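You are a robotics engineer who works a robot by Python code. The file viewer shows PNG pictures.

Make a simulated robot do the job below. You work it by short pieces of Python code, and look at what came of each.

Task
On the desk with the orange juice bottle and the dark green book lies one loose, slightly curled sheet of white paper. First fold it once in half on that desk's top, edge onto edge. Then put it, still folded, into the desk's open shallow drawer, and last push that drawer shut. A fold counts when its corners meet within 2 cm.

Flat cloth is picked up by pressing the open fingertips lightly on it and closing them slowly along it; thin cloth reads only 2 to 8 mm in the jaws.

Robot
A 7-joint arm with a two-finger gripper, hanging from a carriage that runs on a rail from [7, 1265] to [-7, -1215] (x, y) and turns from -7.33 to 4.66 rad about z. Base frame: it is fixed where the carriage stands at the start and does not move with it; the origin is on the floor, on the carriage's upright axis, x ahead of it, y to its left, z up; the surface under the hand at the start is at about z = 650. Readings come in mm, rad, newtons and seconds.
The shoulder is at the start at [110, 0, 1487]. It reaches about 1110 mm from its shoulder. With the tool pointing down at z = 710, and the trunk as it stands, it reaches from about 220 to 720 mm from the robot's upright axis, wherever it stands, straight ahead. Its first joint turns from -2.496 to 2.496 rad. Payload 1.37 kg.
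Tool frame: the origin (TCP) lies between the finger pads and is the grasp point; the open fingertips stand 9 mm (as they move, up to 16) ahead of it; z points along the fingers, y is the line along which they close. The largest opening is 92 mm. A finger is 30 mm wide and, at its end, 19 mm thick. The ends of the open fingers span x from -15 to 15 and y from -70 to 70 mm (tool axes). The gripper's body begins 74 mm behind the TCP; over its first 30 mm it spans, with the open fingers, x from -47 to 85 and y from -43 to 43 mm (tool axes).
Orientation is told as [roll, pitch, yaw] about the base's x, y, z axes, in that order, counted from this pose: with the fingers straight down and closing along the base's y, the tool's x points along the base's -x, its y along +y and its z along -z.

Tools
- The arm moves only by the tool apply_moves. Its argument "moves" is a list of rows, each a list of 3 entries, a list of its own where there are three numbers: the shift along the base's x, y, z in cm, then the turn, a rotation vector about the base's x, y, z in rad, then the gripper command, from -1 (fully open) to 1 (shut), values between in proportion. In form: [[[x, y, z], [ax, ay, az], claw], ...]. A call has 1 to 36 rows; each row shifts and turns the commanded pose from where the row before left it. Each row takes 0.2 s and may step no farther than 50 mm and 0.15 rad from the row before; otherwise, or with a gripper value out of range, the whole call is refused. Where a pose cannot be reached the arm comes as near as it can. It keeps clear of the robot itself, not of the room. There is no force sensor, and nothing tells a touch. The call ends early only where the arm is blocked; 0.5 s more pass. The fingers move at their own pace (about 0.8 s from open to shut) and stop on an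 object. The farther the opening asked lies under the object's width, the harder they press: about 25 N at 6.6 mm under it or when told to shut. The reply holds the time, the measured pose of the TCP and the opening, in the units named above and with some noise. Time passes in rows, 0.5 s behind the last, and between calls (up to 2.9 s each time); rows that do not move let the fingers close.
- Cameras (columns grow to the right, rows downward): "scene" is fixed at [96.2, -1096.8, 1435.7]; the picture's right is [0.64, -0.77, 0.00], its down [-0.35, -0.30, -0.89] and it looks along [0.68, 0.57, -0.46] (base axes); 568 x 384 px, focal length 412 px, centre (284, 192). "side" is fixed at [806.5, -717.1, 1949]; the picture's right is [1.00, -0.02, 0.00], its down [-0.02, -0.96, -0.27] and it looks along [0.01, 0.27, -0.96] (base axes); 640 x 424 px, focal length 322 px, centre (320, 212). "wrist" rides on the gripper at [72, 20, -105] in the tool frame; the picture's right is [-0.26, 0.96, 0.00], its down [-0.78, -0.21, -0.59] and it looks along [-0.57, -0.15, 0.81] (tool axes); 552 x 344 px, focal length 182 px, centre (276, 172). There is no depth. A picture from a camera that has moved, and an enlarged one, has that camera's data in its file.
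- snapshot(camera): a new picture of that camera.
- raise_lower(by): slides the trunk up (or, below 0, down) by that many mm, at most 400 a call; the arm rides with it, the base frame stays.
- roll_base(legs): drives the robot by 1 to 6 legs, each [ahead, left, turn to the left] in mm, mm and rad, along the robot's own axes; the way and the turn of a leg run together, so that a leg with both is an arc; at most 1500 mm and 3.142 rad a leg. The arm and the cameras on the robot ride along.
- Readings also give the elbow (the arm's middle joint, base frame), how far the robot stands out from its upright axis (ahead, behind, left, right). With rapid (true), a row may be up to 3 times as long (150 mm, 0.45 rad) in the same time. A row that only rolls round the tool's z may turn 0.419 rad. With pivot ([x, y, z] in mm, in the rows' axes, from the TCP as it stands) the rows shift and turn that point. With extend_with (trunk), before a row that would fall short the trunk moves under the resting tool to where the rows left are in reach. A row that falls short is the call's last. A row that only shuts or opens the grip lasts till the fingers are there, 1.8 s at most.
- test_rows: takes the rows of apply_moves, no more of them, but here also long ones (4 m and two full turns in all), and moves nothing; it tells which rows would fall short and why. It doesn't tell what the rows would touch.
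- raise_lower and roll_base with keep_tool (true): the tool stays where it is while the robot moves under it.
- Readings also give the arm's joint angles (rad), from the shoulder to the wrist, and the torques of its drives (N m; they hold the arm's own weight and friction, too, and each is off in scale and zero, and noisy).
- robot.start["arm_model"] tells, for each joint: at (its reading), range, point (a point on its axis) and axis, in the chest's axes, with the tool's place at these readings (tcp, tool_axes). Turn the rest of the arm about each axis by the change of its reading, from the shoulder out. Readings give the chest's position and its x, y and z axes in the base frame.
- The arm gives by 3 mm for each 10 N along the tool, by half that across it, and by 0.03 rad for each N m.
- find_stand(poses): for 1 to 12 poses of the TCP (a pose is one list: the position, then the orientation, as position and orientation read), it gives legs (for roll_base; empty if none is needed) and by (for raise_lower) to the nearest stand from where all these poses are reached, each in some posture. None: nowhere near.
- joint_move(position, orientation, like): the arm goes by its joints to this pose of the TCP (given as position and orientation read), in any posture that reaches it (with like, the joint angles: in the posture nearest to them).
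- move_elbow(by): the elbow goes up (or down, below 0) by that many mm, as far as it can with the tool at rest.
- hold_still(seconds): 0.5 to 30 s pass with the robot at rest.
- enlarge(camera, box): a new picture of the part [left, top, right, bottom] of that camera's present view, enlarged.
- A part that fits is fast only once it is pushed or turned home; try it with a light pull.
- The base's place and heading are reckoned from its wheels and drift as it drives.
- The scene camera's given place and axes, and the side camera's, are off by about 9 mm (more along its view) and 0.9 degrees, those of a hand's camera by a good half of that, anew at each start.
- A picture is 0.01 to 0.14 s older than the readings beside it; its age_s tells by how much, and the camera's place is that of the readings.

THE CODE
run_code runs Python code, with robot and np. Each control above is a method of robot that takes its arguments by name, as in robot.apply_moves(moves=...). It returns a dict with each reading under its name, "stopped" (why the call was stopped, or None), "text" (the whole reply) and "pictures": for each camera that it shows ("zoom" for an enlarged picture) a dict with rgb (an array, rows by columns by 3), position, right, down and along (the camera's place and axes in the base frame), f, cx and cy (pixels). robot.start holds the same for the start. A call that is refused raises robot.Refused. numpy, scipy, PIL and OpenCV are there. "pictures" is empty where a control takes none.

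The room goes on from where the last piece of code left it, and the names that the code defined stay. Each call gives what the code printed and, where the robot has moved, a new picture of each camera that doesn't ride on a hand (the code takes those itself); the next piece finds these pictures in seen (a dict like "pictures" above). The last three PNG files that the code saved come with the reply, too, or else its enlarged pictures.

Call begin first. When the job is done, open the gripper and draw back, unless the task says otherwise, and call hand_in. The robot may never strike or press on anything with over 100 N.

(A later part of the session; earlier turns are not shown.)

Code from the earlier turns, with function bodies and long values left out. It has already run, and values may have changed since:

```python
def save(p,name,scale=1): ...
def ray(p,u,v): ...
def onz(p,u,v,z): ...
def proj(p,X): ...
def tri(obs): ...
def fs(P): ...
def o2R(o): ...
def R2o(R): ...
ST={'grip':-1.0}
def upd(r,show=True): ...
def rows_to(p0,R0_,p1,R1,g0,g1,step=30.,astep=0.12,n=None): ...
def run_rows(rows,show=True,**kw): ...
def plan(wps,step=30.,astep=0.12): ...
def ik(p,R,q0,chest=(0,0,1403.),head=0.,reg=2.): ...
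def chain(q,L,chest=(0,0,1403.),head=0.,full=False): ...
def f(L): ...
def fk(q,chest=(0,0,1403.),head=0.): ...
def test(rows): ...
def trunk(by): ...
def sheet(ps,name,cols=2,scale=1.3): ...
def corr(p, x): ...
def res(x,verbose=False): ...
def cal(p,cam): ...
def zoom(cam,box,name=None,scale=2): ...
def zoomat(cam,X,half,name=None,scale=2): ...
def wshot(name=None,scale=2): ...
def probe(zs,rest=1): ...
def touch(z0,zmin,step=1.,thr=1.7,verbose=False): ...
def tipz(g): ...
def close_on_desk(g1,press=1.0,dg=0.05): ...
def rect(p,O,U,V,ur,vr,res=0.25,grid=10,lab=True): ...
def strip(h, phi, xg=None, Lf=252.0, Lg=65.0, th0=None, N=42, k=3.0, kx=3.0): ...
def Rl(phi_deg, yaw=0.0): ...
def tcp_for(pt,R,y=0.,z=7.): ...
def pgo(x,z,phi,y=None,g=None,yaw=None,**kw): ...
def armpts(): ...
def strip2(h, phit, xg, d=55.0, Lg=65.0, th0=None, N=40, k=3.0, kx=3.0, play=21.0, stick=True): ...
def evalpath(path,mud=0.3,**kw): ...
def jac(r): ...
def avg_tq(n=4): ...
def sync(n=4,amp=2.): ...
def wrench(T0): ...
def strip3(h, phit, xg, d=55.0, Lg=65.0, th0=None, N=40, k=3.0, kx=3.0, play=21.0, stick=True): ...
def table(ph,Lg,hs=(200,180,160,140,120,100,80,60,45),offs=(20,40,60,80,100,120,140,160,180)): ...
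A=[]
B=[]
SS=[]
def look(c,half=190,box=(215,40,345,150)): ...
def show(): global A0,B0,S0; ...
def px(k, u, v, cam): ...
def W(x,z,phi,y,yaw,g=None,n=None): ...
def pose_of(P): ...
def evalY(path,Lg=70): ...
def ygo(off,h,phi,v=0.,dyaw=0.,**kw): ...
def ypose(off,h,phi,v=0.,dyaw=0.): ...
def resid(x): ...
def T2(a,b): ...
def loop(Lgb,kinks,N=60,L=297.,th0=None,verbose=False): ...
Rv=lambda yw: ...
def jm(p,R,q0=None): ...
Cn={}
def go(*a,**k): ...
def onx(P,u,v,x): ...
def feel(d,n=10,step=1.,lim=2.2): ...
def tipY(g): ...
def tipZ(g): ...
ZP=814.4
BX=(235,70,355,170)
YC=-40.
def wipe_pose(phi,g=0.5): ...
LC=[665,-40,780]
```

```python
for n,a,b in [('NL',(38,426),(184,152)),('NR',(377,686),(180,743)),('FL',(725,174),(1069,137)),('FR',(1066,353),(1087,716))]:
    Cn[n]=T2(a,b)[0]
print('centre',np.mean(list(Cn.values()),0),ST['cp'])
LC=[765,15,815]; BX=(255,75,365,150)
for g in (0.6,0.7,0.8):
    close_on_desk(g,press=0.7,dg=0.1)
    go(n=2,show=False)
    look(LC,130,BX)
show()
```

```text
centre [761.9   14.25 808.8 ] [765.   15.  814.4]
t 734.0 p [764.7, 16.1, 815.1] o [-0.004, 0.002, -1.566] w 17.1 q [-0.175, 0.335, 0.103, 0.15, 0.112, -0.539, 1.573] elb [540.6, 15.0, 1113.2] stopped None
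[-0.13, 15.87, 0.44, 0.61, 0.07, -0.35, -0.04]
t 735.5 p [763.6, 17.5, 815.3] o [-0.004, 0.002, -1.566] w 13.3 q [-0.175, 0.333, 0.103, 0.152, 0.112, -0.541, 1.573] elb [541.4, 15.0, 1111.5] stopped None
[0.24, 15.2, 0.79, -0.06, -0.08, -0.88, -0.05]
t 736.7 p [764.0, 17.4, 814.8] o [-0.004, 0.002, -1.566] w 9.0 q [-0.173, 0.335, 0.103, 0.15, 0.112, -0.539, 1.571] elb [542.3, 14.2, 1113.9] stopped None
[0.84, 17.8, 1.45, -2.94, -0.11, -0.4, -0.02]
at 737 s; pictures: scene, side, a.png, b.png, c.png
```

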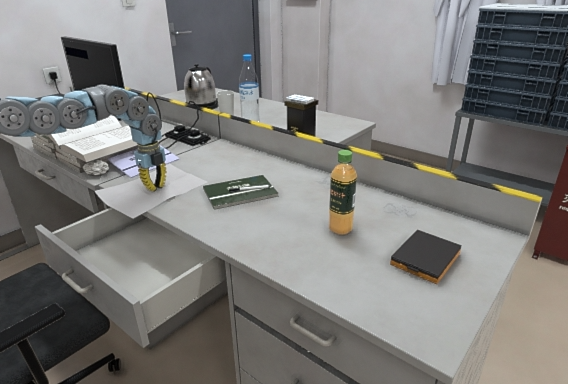

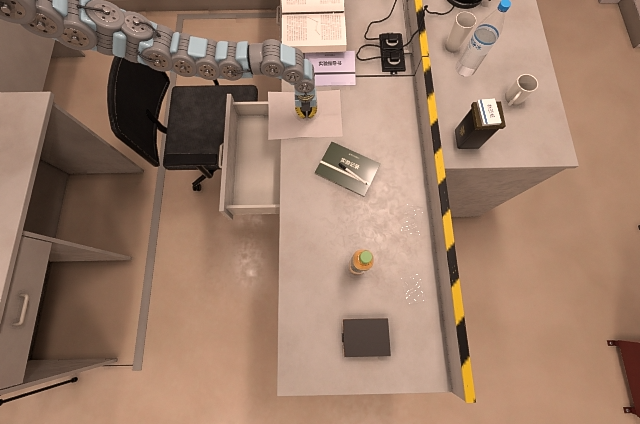

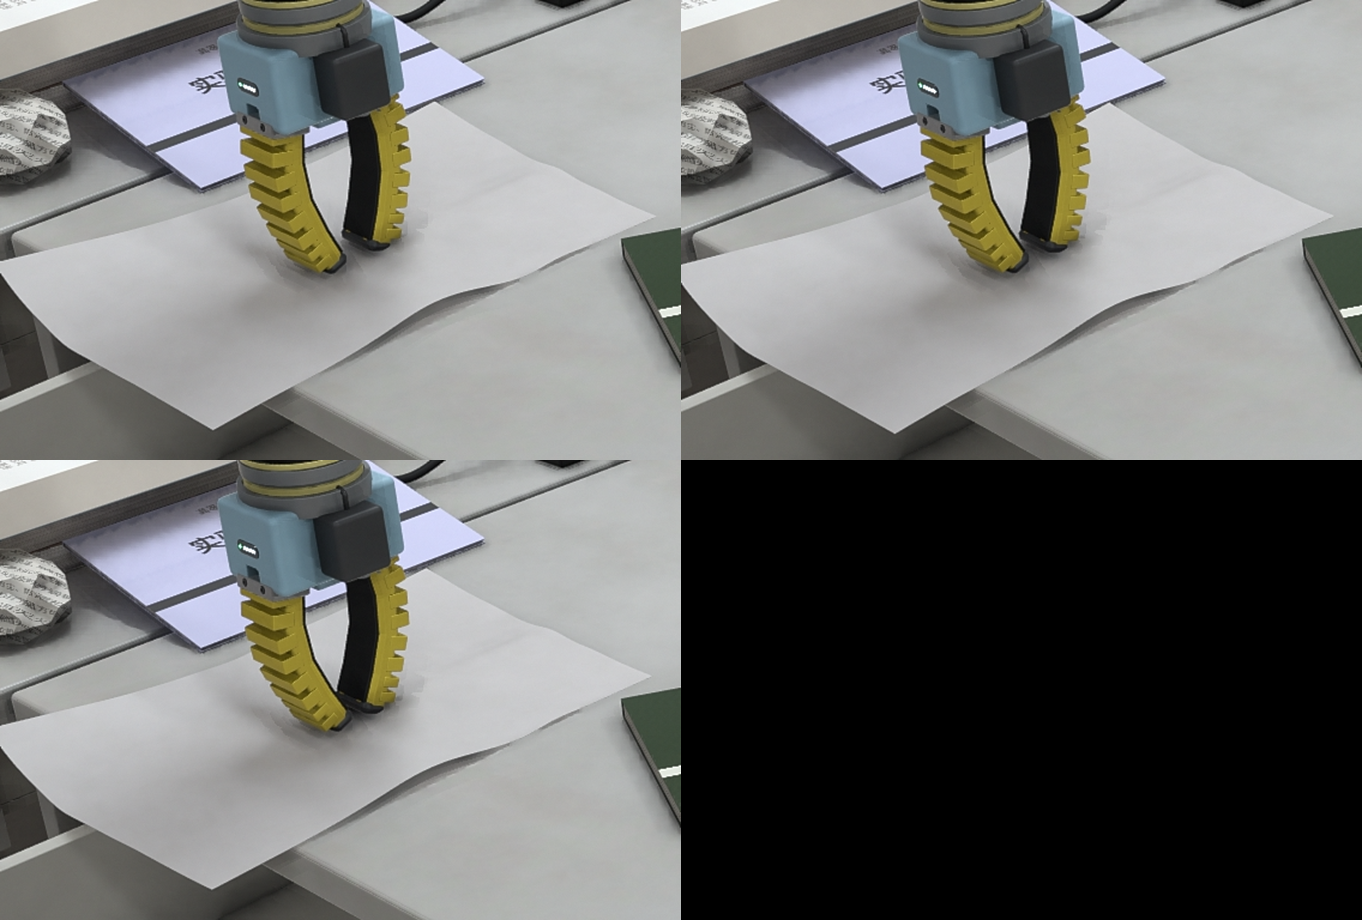

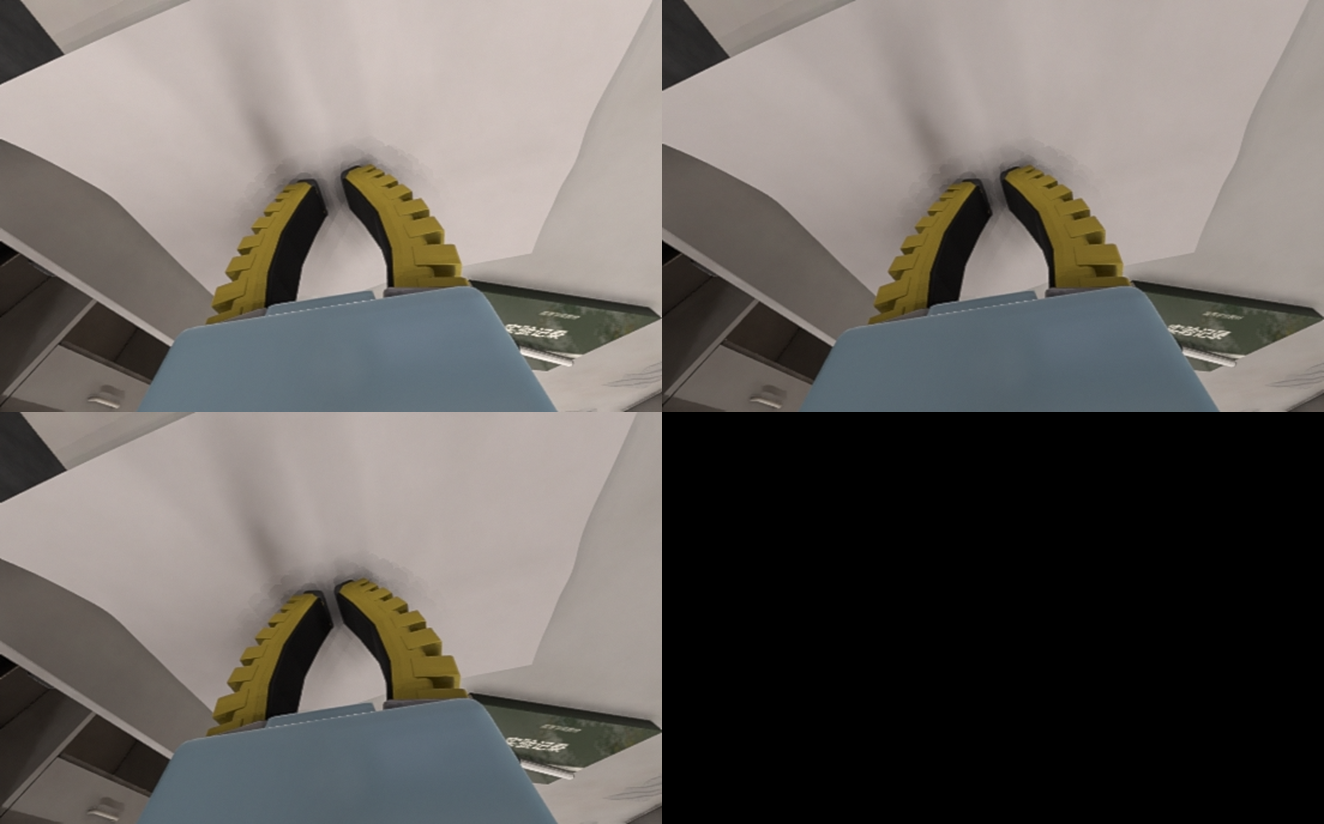

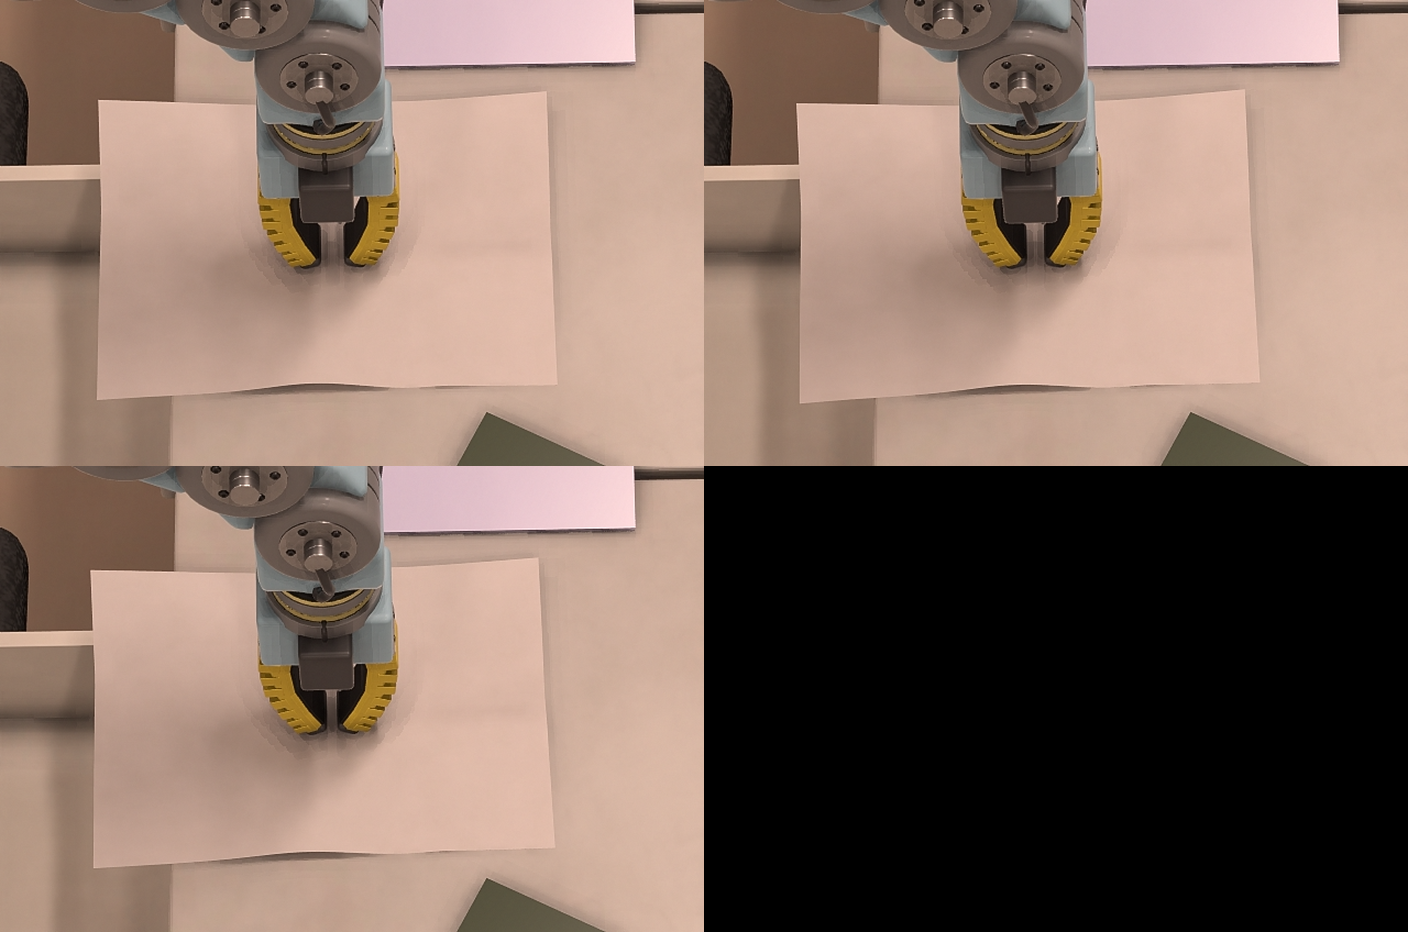

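```python
go(ST['cp']+[0,0,12],step=4.,show=False)
go([765,15,860],g=-0.6,step=15.)
z1=zoomat('scene',[880,-750,790],190,'z1.png'); z2=zoomat('side',[850,-720,805],230,'z2.png')
```

```text
t 739.5 p [766.6, 16.2, 861.2] o [0.0, -0.001, -1.567] w 73.8 q [-0.169, 0.323, 0.108, 0.209, 0.127, -0.604, 1.587] elb [536.6, 9.6, 1122.7] stopped None
at 739 s; pictures: scene, side, z1.png, z2.png
```

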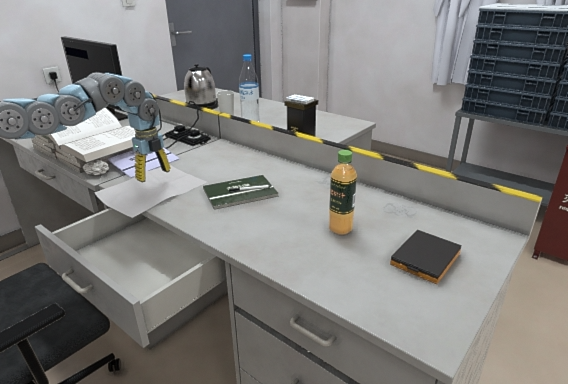

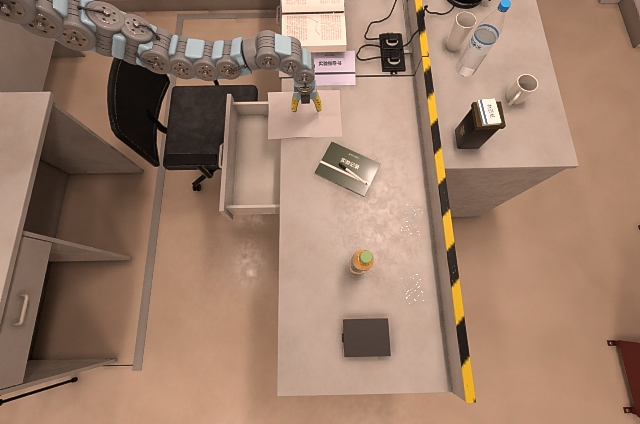

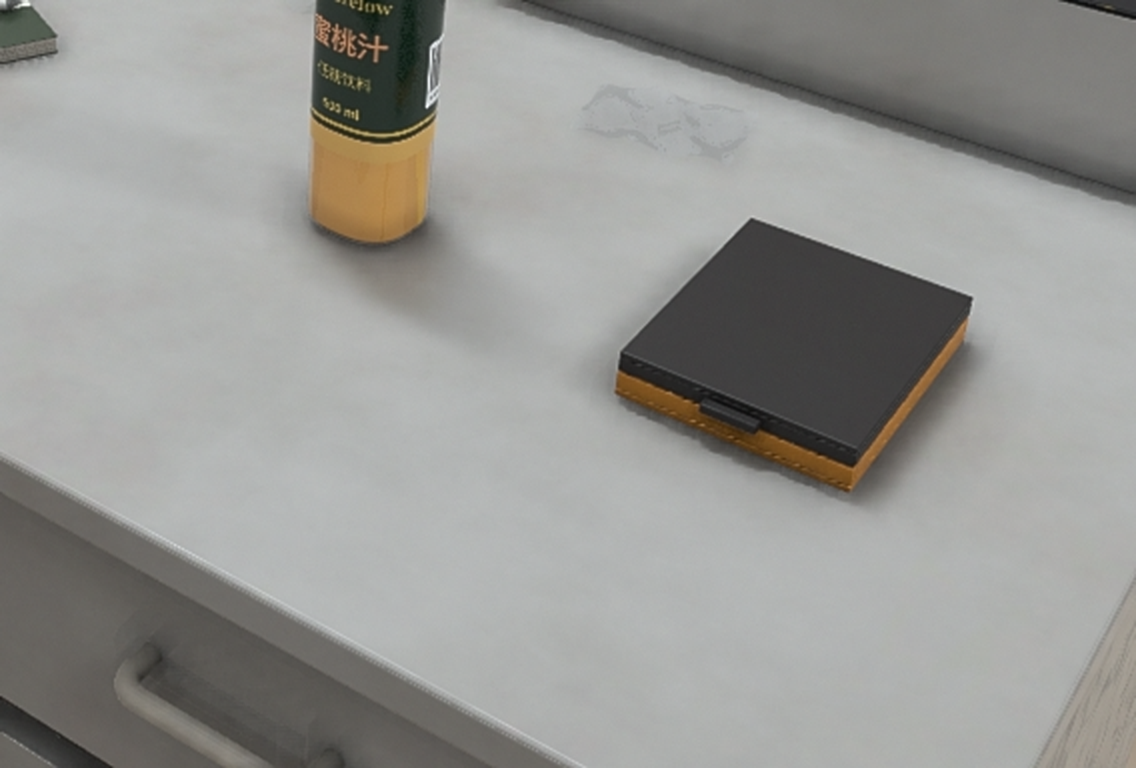

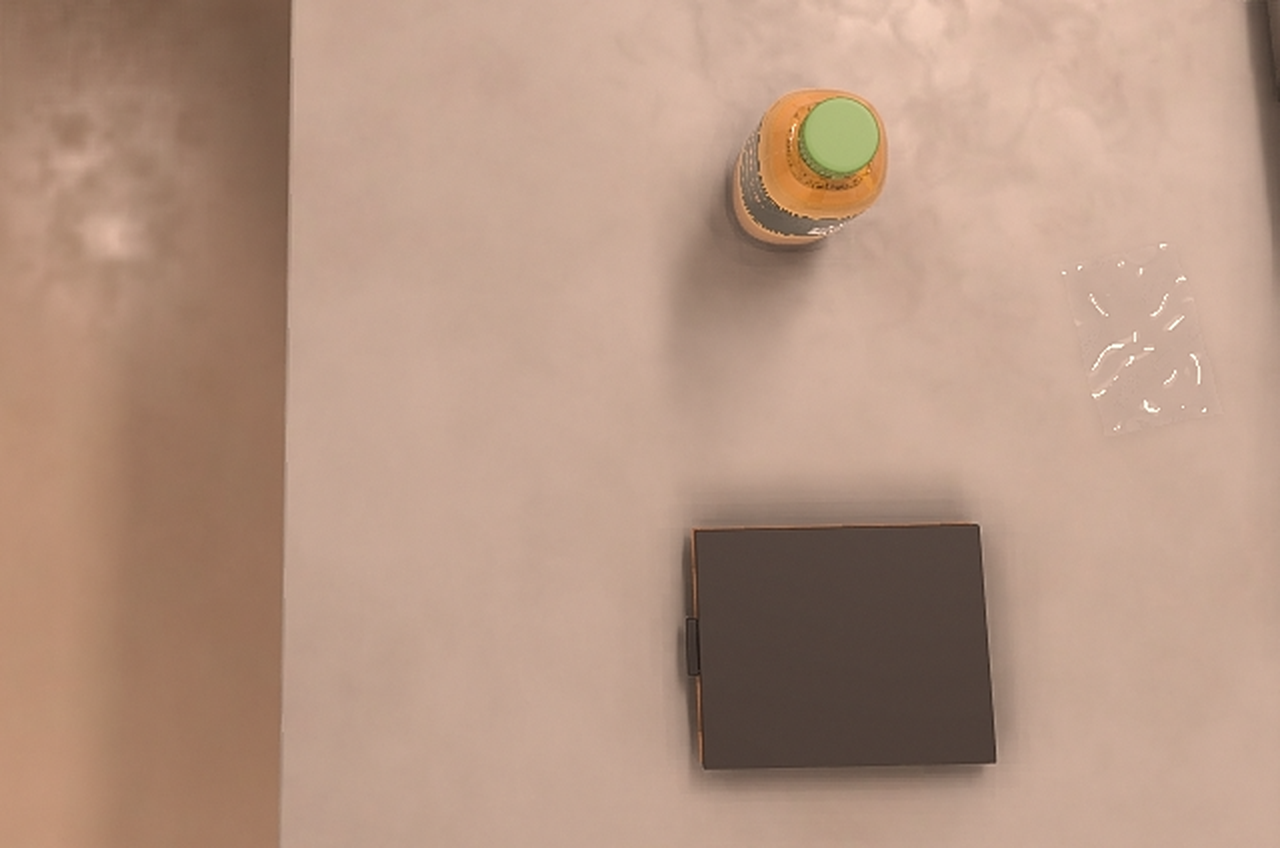

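```python
K={}
for n,a,b in [('nl',(622,352),(695,530)),('nr',(858,450),(704,769)),('fl',(752,219),(980,524)),('fr',(972,298),(997,763))]:
    K[n]=T2(a,b)[0]; print(n,T2(a,b))
print('base',onz(z1,615/2,393/2,800),onz(z1,851/2,491/2,800),onz(z2,691/2,531/2,800),onz(z2,699/2,762/2,800))
print('edge',onz(z2,292/2,0,797),onz(z2,285/2,500/2,797),onz(z2,279/2,846/2,797))
print('bottle',onz(z1,370/2,215/2,800), 'desk end',onz(z1,1090/2,660/2,798))
print('handle',onx(z1,150/2,655/2,662),onx(z1,330/2,760/2,662))
```

```text
nl (array([ 876.7, -775.3,  823.5]), array([1.1, 1.1]))
nr (array([ 875.9, -890.9,  823.4]), array([0.6, 0.6]))
fl (array([1026.9, -776. ,  822.5]), array([1., 1.]))
fr (array([1025.6, -891.5,  823.1]), array([0.3, 0.3]))
base [ 875.591 -776.255  800.   ] [ 876.509 -891.968  800.   ] [ 875.521 -775.905  800.   ] [ 874.661 -890.451  800.   ]
edge [ 658.155 -479.259  797.   ] [ 656.827 -754.651  797.   ] [ 655.403 -925.68   797.   ]
bottle [ 936.296 -598.867  800.   ] desk end [  837.855 -1006.541   798.   ]
handle [ 662.    -657.305  721.11 ] [ 662.    -756.513  720.646]
at 739 s; pictures: none, as the robot has not moved
```

```python
go([762,14,828],Rv(0),step=15.,show=False)
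go([762,14,817],step=4.,show=False)
go([762,14,813.2],step=1.6)
go([738,14,813.2],step=6.)
go([738,14,830],step=6.,show=False)
pgo(720,900,15,y=14,yaw=0.,step=25.)
r=robot.raise_lower(by=90); upd(r); ST['cp']=ST['p'].copy(); ST['cR']=ST['R'].copy(); print(r['chest position'])
R=Rl(72,0); jm(tcp_for([590,14,950],R),R); sync()
z1=zoomat('scene',[735,15,810],140,'z1.png'); z2=zoomat('side',[735,15,805],140,'z2.png')
```

```text
t 742.4 p [762.8, 15.7, 815.5] o [0.0, -0.001, -1.566] w 74.4 q [-0.171, 0.326, 0.103, 0.164, 0.115, -0.548, 1.574] elb [538.3, 12.7, 1107.1] stopped None
t 744.0 p [740.3, 15.2, 816.1] o [0.0, 0.001, -1.566] w 73.9 q [-0.161, 0.281, 0.103, 0.232, 0.14, -0.593, 1.602] elb [510.8, 7.0, 1081.5] stopped None
t 746.3 p [719.9, 14.8, 906.4] o [0.261, 0.002, -1.57] w 73.9 q [-0.11, 0.187, 0.12, 0.436, 0.229, -0.679, 1.709] elb [444.6, -16.6, 1063.3] stopped None
t 747.9 p [717.9, 14.6, 996.5] o [0.26, 0.002, -1.57] w 73.9 q [-0.108, 0.185, 0.117, 0.436, 0.225, -0.681, 1.709] elb [445.6, -18.3, 1156.6] stopped None
[0.5, 0.4, 1480.5]
like [-0.03 -0.13 -0.04  0.53 -0.05 -0.15  1.55] 0.0
t 751.9 p [582.7, 14.6, 952.7] o [1.253, 0.0, -1.574] w 73.9 q [-0.021, -0.133, -0.056, 0.529, -0.03, -0.154, 1.497] elb [118.4, 18.5, 1013.6] stopped None
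sync [ 0.55  -0.775  0.55 ] [0.594 0.356 0.517] [ 0.001 -0.001 -0.001]
at 754 s; pictures: scene, side, z1.png, z2.png
```

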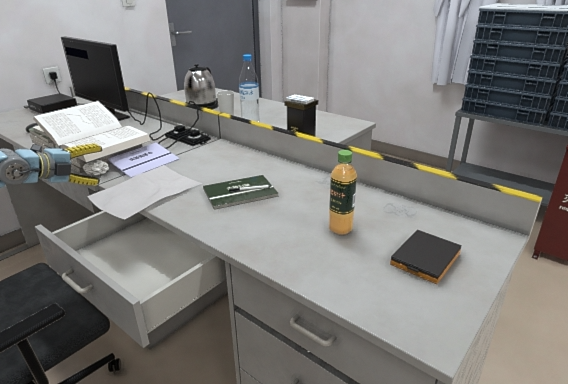

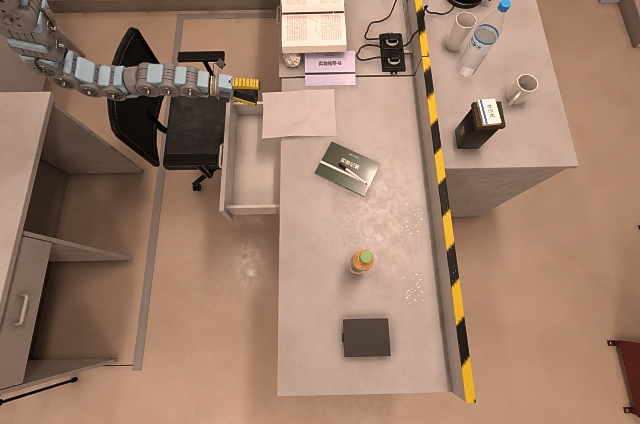

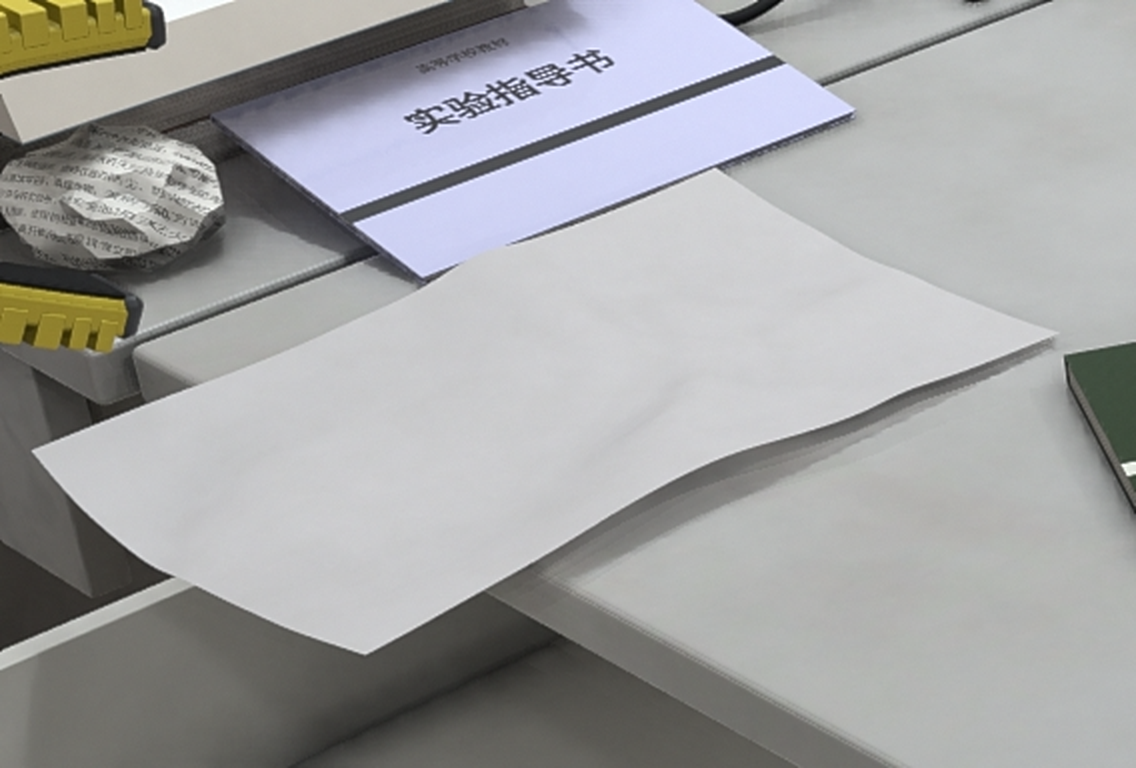

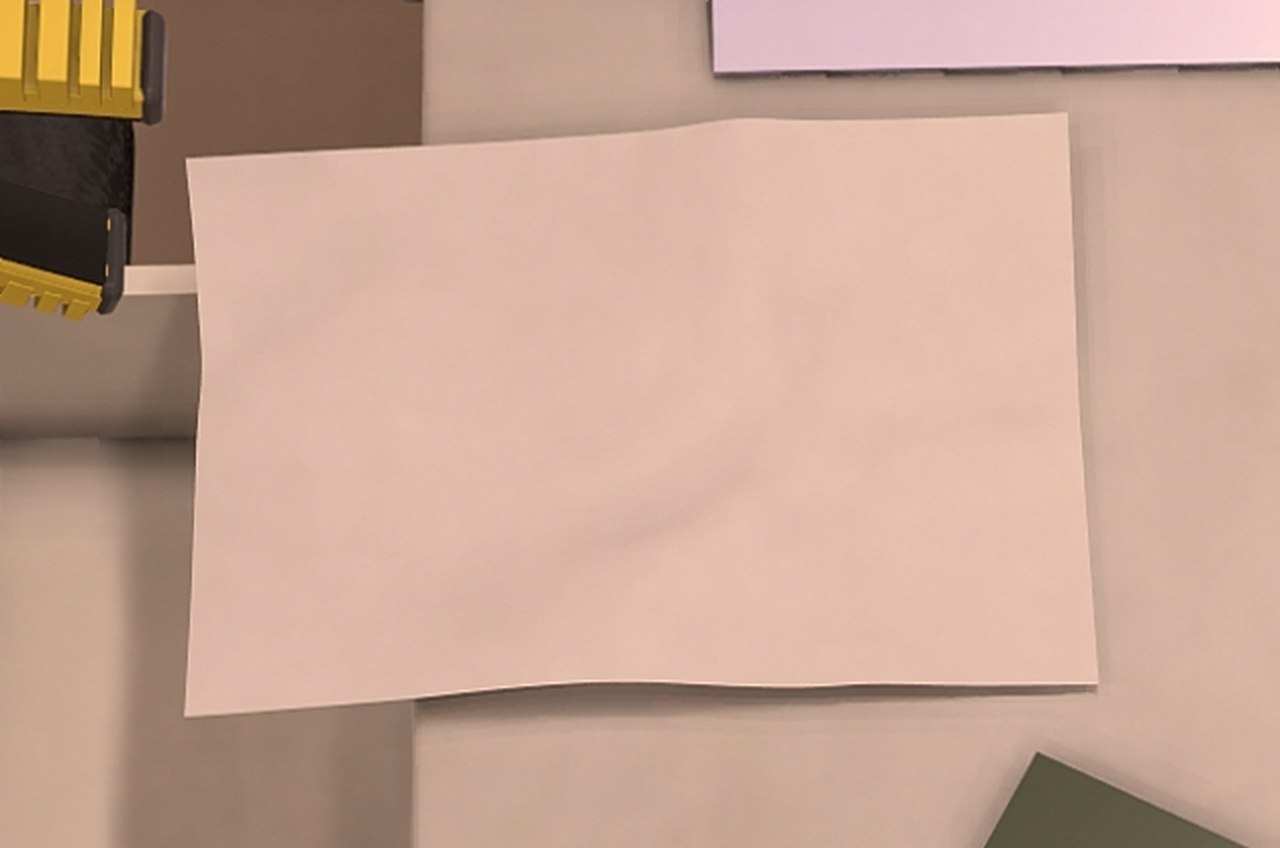

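```python
for n,a,b in [('NL',(32,451),(186,158)),('NR',(366,654),(185,717)),('FL',(716,168),(1068,113)),('FR',(1059,334),(1098,684))]:
    Cn[n]=T2(a,b)[0]
print(Cn, T2((165,572),(202,385)))
mN=(Cn['NL']+Cn['NR'])/2; mF=(Cn['FL']+Cn['FR'])/2
ysh=np.arctan2(*(mF-mN)[[1,0]]); PYAW=ysh; PY=mN[1]+55*np.sin(ysh); print(PYAW,PY)
pgo(570,818,72,step=20.)
pgo(645,794,72,step=12.)
LC=[700,20,840]; BX=(230,30,380,170)
look(LC,170,BX)
pgo(647,803,74,g=0.2,n=5,show=False)
pgo(647,804,74,g=0.75,n=4,show=False); go(g=0.95,n=3); go(n=2,show=False)
pgo(655,880,82,step=12.,astep=0.05,show=False)
pgo(670,960,90,step=12.,astep=0.05,show=False)
pgo(675,1075,94,step=12.,astep=0.05)
look([730,20,930],200,BX); show()
```

```text
{'NL': array([584.4, 114.8, 813.2]), 'NR': array([587.4, -88.8, 805.7]), 'FL': array([880.1, 122.8, 815.1]), 'FR': array([882.7, -82.9, 802. ])} (array([587.7,  43.5, 788.5]), array([0.8, 0.8]))
0.023515123270406262 14.293212589490553
t 755.9 p [562.8, 14.1, 820.3] o [1.26, -0.001, -1.54] w 73.9 q [-0.033, -0.105, 0.0, 0.38, 0.068, 0.017, 1.501] elb [112.2, -1.1, 975.7] stopped None
t 757.8 p [639.6, 12.7, 793.9] o [1.257, -0.002, -1.541] w 73.9 q [-0.049, -0.021, 0.01, 0.295, 0.094, 0.047, 1.501] elb [194.3, -1.1, 967.8] stopped None
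t 762.3 p [640.8, 13.3, 805.2] o [1.291, -0.001, -1.542] w 3.7 q [-0.051, -0.023, 0.01, 0.298, 0.098, 0.054, 1.499] elb [193.3, -2.2, 968.7] stopped None
t 769.6 p [667.0, 12.1, 1075.4] o [1.646, 0.001, -1.547] w 3.7 q [-0.012, -0.063, -0.01, 0.492, 0.129, -0.047, 1.426] elb [193.4, 3.2, 1012.5] stopped None
at 770 s; pictures: scene, side, a.png, b.png, c.png
```

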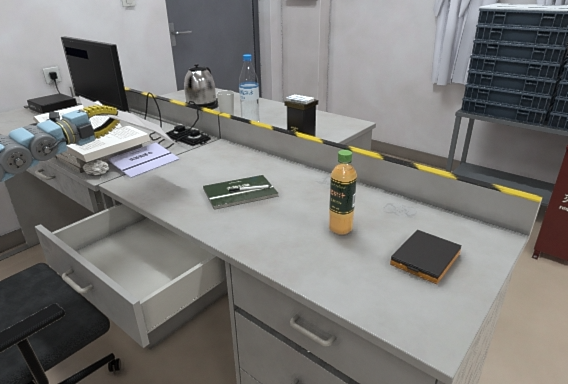

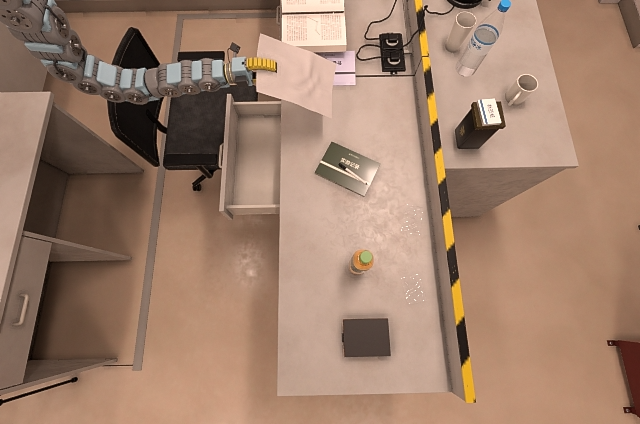

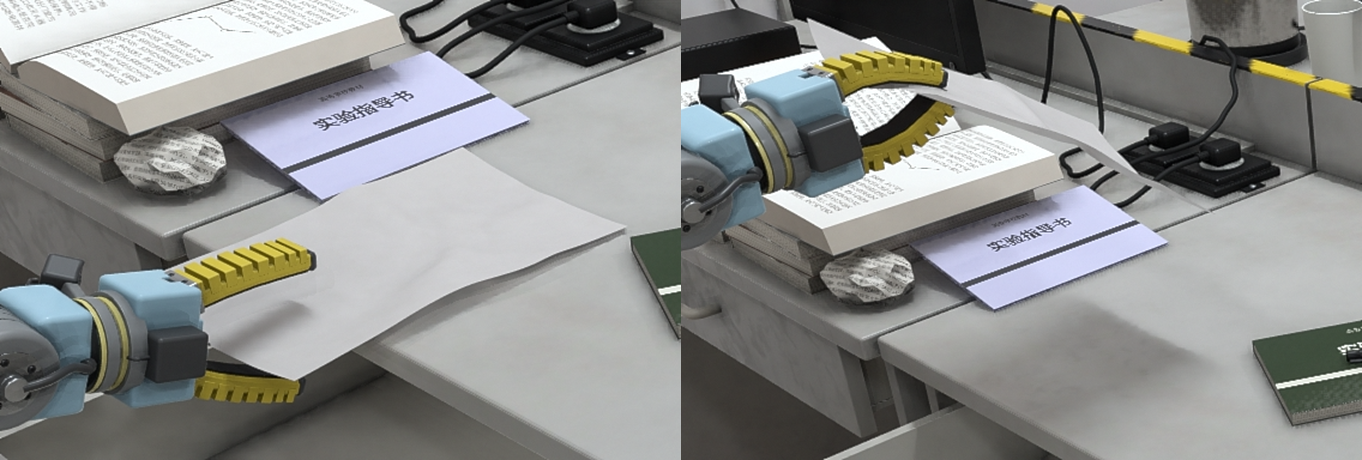

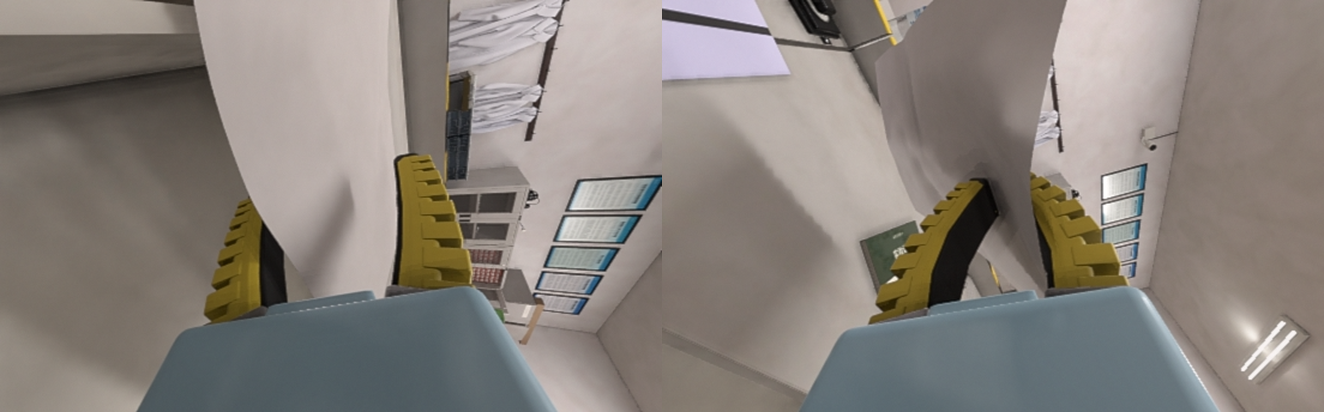

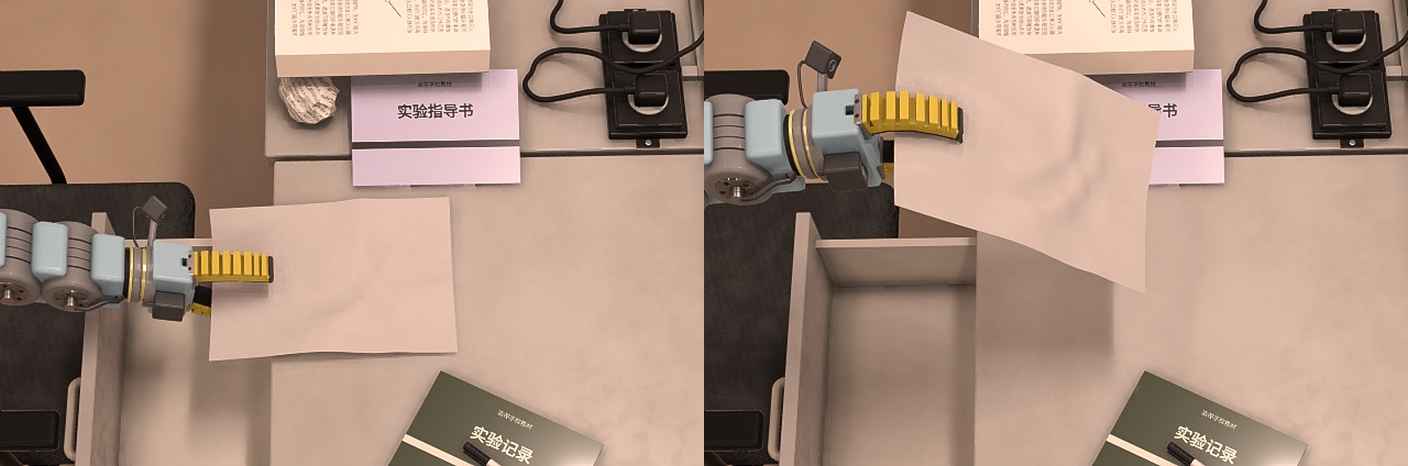

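```python
pgo(662,1140,94,step=12.)
r=robot.roll_base(legs=[[0,-300,0]]); upd(r); print(r['text'])
A.append(zoomat('scene',[760,-290,1000],250)); B.append(wshot()); SS.append(zoom('side',(200,60,420,300))); show()
```

```text
t 771.8 p [656.2, 13.7, 1138.7] o [1.644, 0.001, -1.547] w 3.7 q [-0.021, -0.072, -0.014, 0.56, 0.033, -0.126, 1.511] elb [194.5, 9.1, 1030.5] stopped None
t 774.3 p [652.7, -284.1, 1139.4] o [1.644, 0.001, -1.545] w 3.7 q [-0.019, -0.073, -0.014, 0.56, 0.035, -0.126, 1.511] elb [192.8, -295.1, 1031.1] stopped None
time: 774.3
position: [652.7, -284.1, 1139.4]
orientation: [1.644, 0.001, -1.545]
width: 3.7
joint angles: [-0.019, -0.073, -0.014, 0.56, 0.035, -0.126, 1.511]
joint torques: [-0.04, 9.78, -0.67, 5.79, -0.04, 1.08, -0.06]
elbow: [192.8, -295.1, 1031.1]
trunk travel left (down, up): [-398.0, 183.0]
robot x, y, heading: [-1.6, -299.3, 0.001]
stands out: [672.0, 140.0, 110.0, 123.0]
chest position: [-0.6, -298.0, 1481.2]
chest axes: [[1.0, 0.0015, 0.0001], [-0.0015, 1.0, 0.0001], [-0.0001, -0.0001, 1.0]]
at 774 s; pictures: scene, side, a.png, b.png, c.png
```

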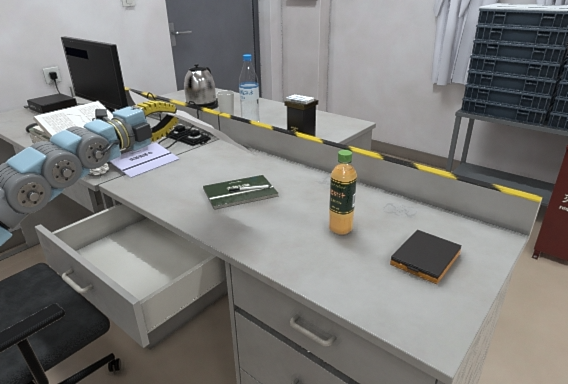

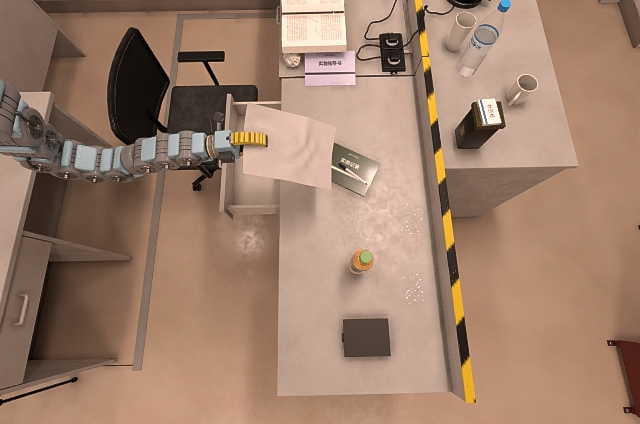

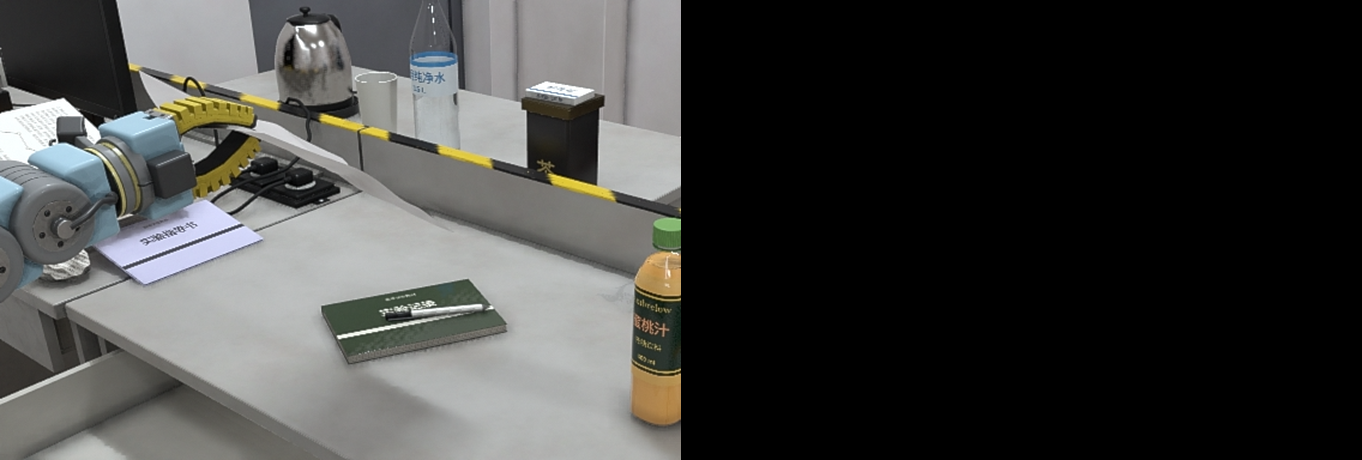

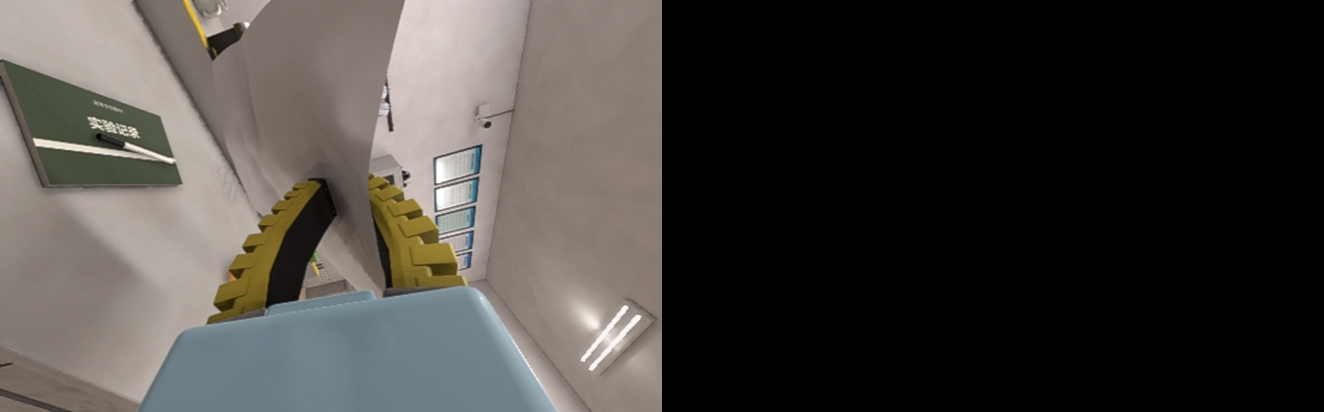

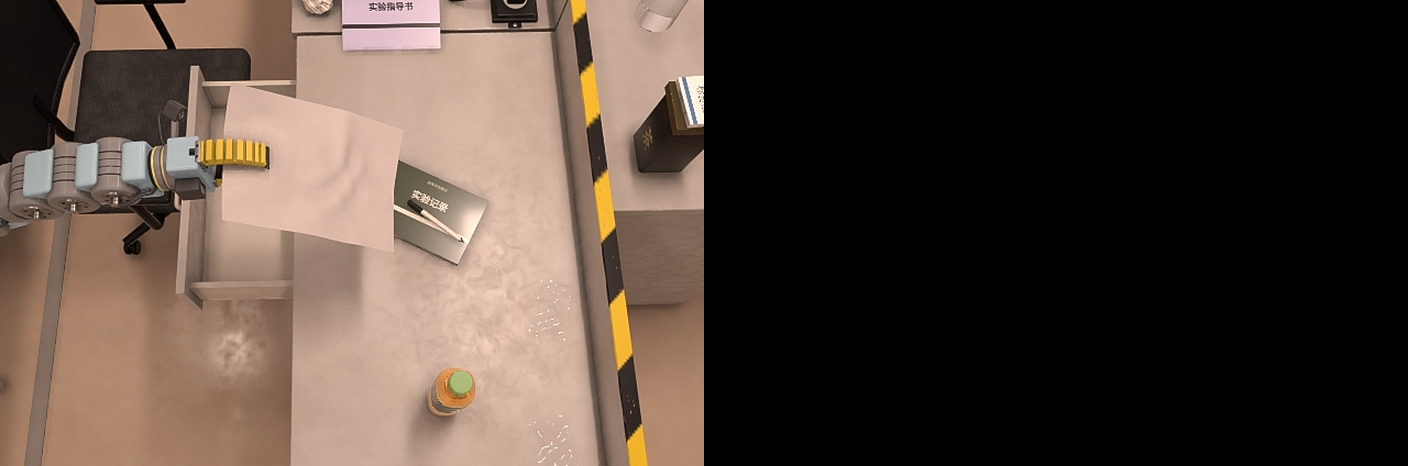

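```python
r=robot.roll_base(legs=[[0,-535,0]]); upd(r); print(r['text'])
ST['cp']=ST['p'].copy(); ST['cR']=ST['R'].copy(); sync()
print(np.array(armpts()).round().tolist())
w=wshot('w.png')
```

```text
t 777.7 p [650.3, -833.6, 1138.0] o [1.645, 0.002, -1.55] w 3.7 q [-0.019, -0.073, -0.014, 0.56, 0.035, -0.126, 1.511] elb [187.4, -840.7, 1031.7] stopped None
time: 777.7
position: [650.3, -833.6, 1138.0]
orientation: [1.645, 0.002, -1.55]
width: 3.7
joint angles: [-0.019, -0.073, -0.014, 0.56, 0.035, -0.126, 1.511]
joint torques: [-0.17, 9.66, -0.68, 5.78, -0.08, 1.06, -0.09]
elbow: [187.4, -840.7, 1031.7]
trunk travel left (down, up): [-398.0, 183.0]
robot x, y, heading: [-3.9, -845.8, -0.003]
stands out: [672.0, 140.0, 110.0, 123.0]
chest position: [-4.5, -844.6, 1480.8]
chest axes: [[1.0, -0.0032, 0.0001], [0.0032, 1.0, 0.0001], [-0.0001, -0.0001, 1.0]]
sync [-0.85  -0.175  0.425] [0.391 0.567 0.531] [-0.001 -0.     0.   ]
[[105.0, -845.0, 1566.0], [105.0, -845.0, 1481.0], [101.0, -845.0, 1413.0], [91.0, -846.0, 1345.0], [76.0, -846.0, 1279.0], [61.0, -845.0, 1212.0], [46.0, -844.0, 1146.0], [69.0, -842.0, 1081.0], [122.0, -841.0, 1039.0], [190.0, -840.0, 1032.0], [251.0, -840.0, 1061.0], [306.0, -840.0, 1088.0], [371.0, -840.0, 1110.0], [438.0, -839.0, 1123.0], [498.0, -837.0, 1127.0]]
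at 780 s; pictures: scene, side, w.png
```

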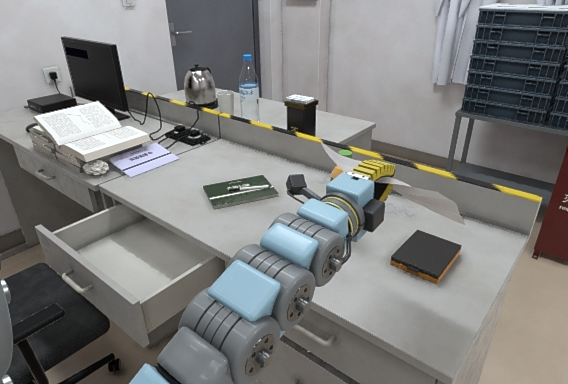

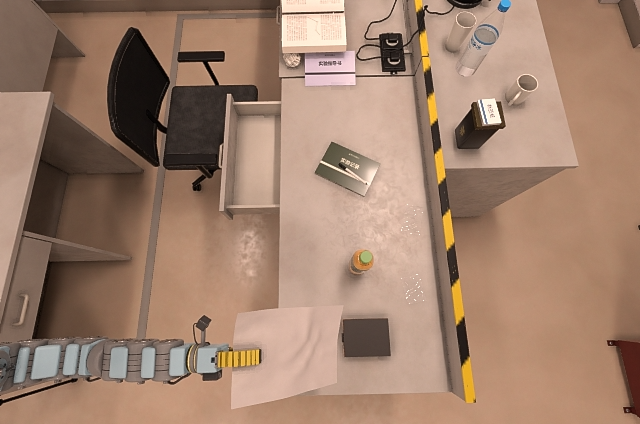

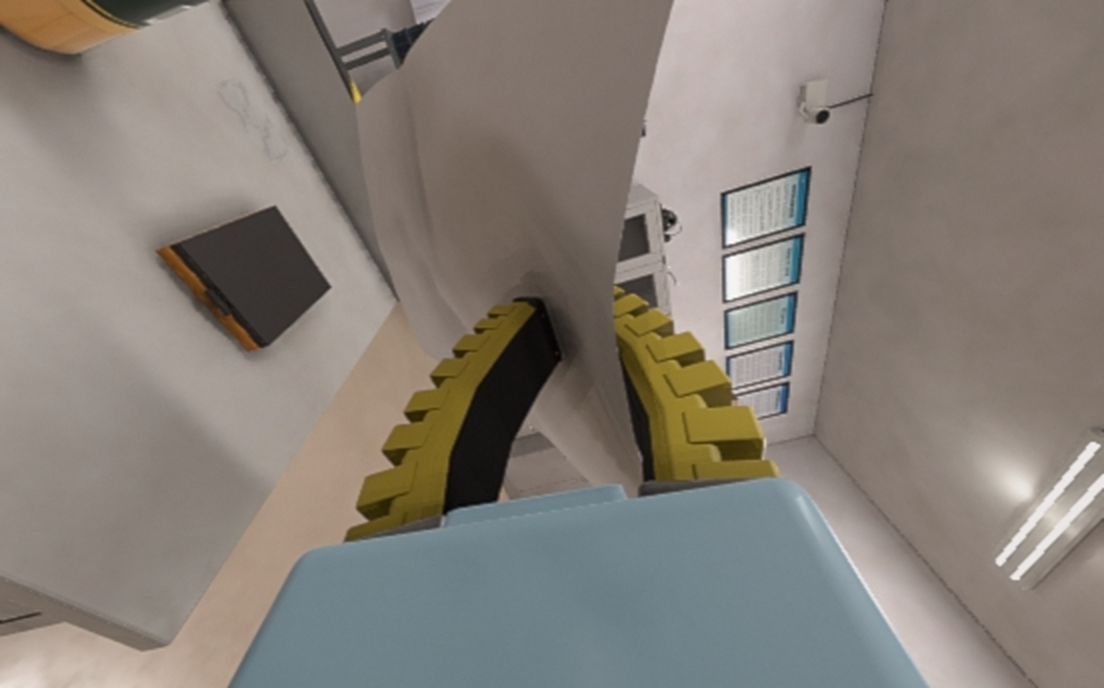

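```python
for n,(u,v) in [('nr',(263,347)),('fl',(275,206)),('fr',(331,287))]:
    print(n,onz(w,u/2,v/2,823.3).round(1),K[n].round(1))
print('base nl',onz(w,157/2,251/2,800).round(1))
z2=zoomat('side',[650,-833,1138],70,'z2.png')
R=ST['R'];p=ST['p']
for pt in ([15,12,12],[-15,12,12],[15,19.5,9],[-15,19.5,9]): print(pt,np.round(2*np.array(proj(z2,p+R@np.array(pt)))))
PY=-833.;PYAW=ysh
LC=[750,-833,860]; BX=(235,290,405,400)
pgo(662,1010,92,step=15.,show=False)
pgo(655,930,84,step=12.)
look(LC,170,BX); sheet(A,'a.png',2,1.2); sheet(SS,'c.png',2,1.1); A.clear();B.clear();SS.clear()
```

```text
nr [ 871.5 -885.9  823.3] [ 875.9 -890.9  823.4]
fl [1026.7 -775.   823.3] [1026.9 -776.   822.5]
fr [1027.  -888.6  823.3] [1025.6 -891.5  823.1]
base nl [ 878.8 -774.2  800. ]
[15, 12, 12] [686. 335.]
[-15, 12, 12] [685. 536.]
[15, 19.5, 9] [656. 343.]
[-15, 19.5, 9] [655. 545.]
t 784.9 p [647.5, -832.8, 930.8] o [1.46, 0.0, -1.548] w 3.7 q [-0.028, -0.058, -0.002, 0.403, 0.099, 0.007, 1.471] elb [175.3, -842.8, 987.8] stopped None
at 785 s; pictures: scene, side, z2.png, a.png, c.png
```

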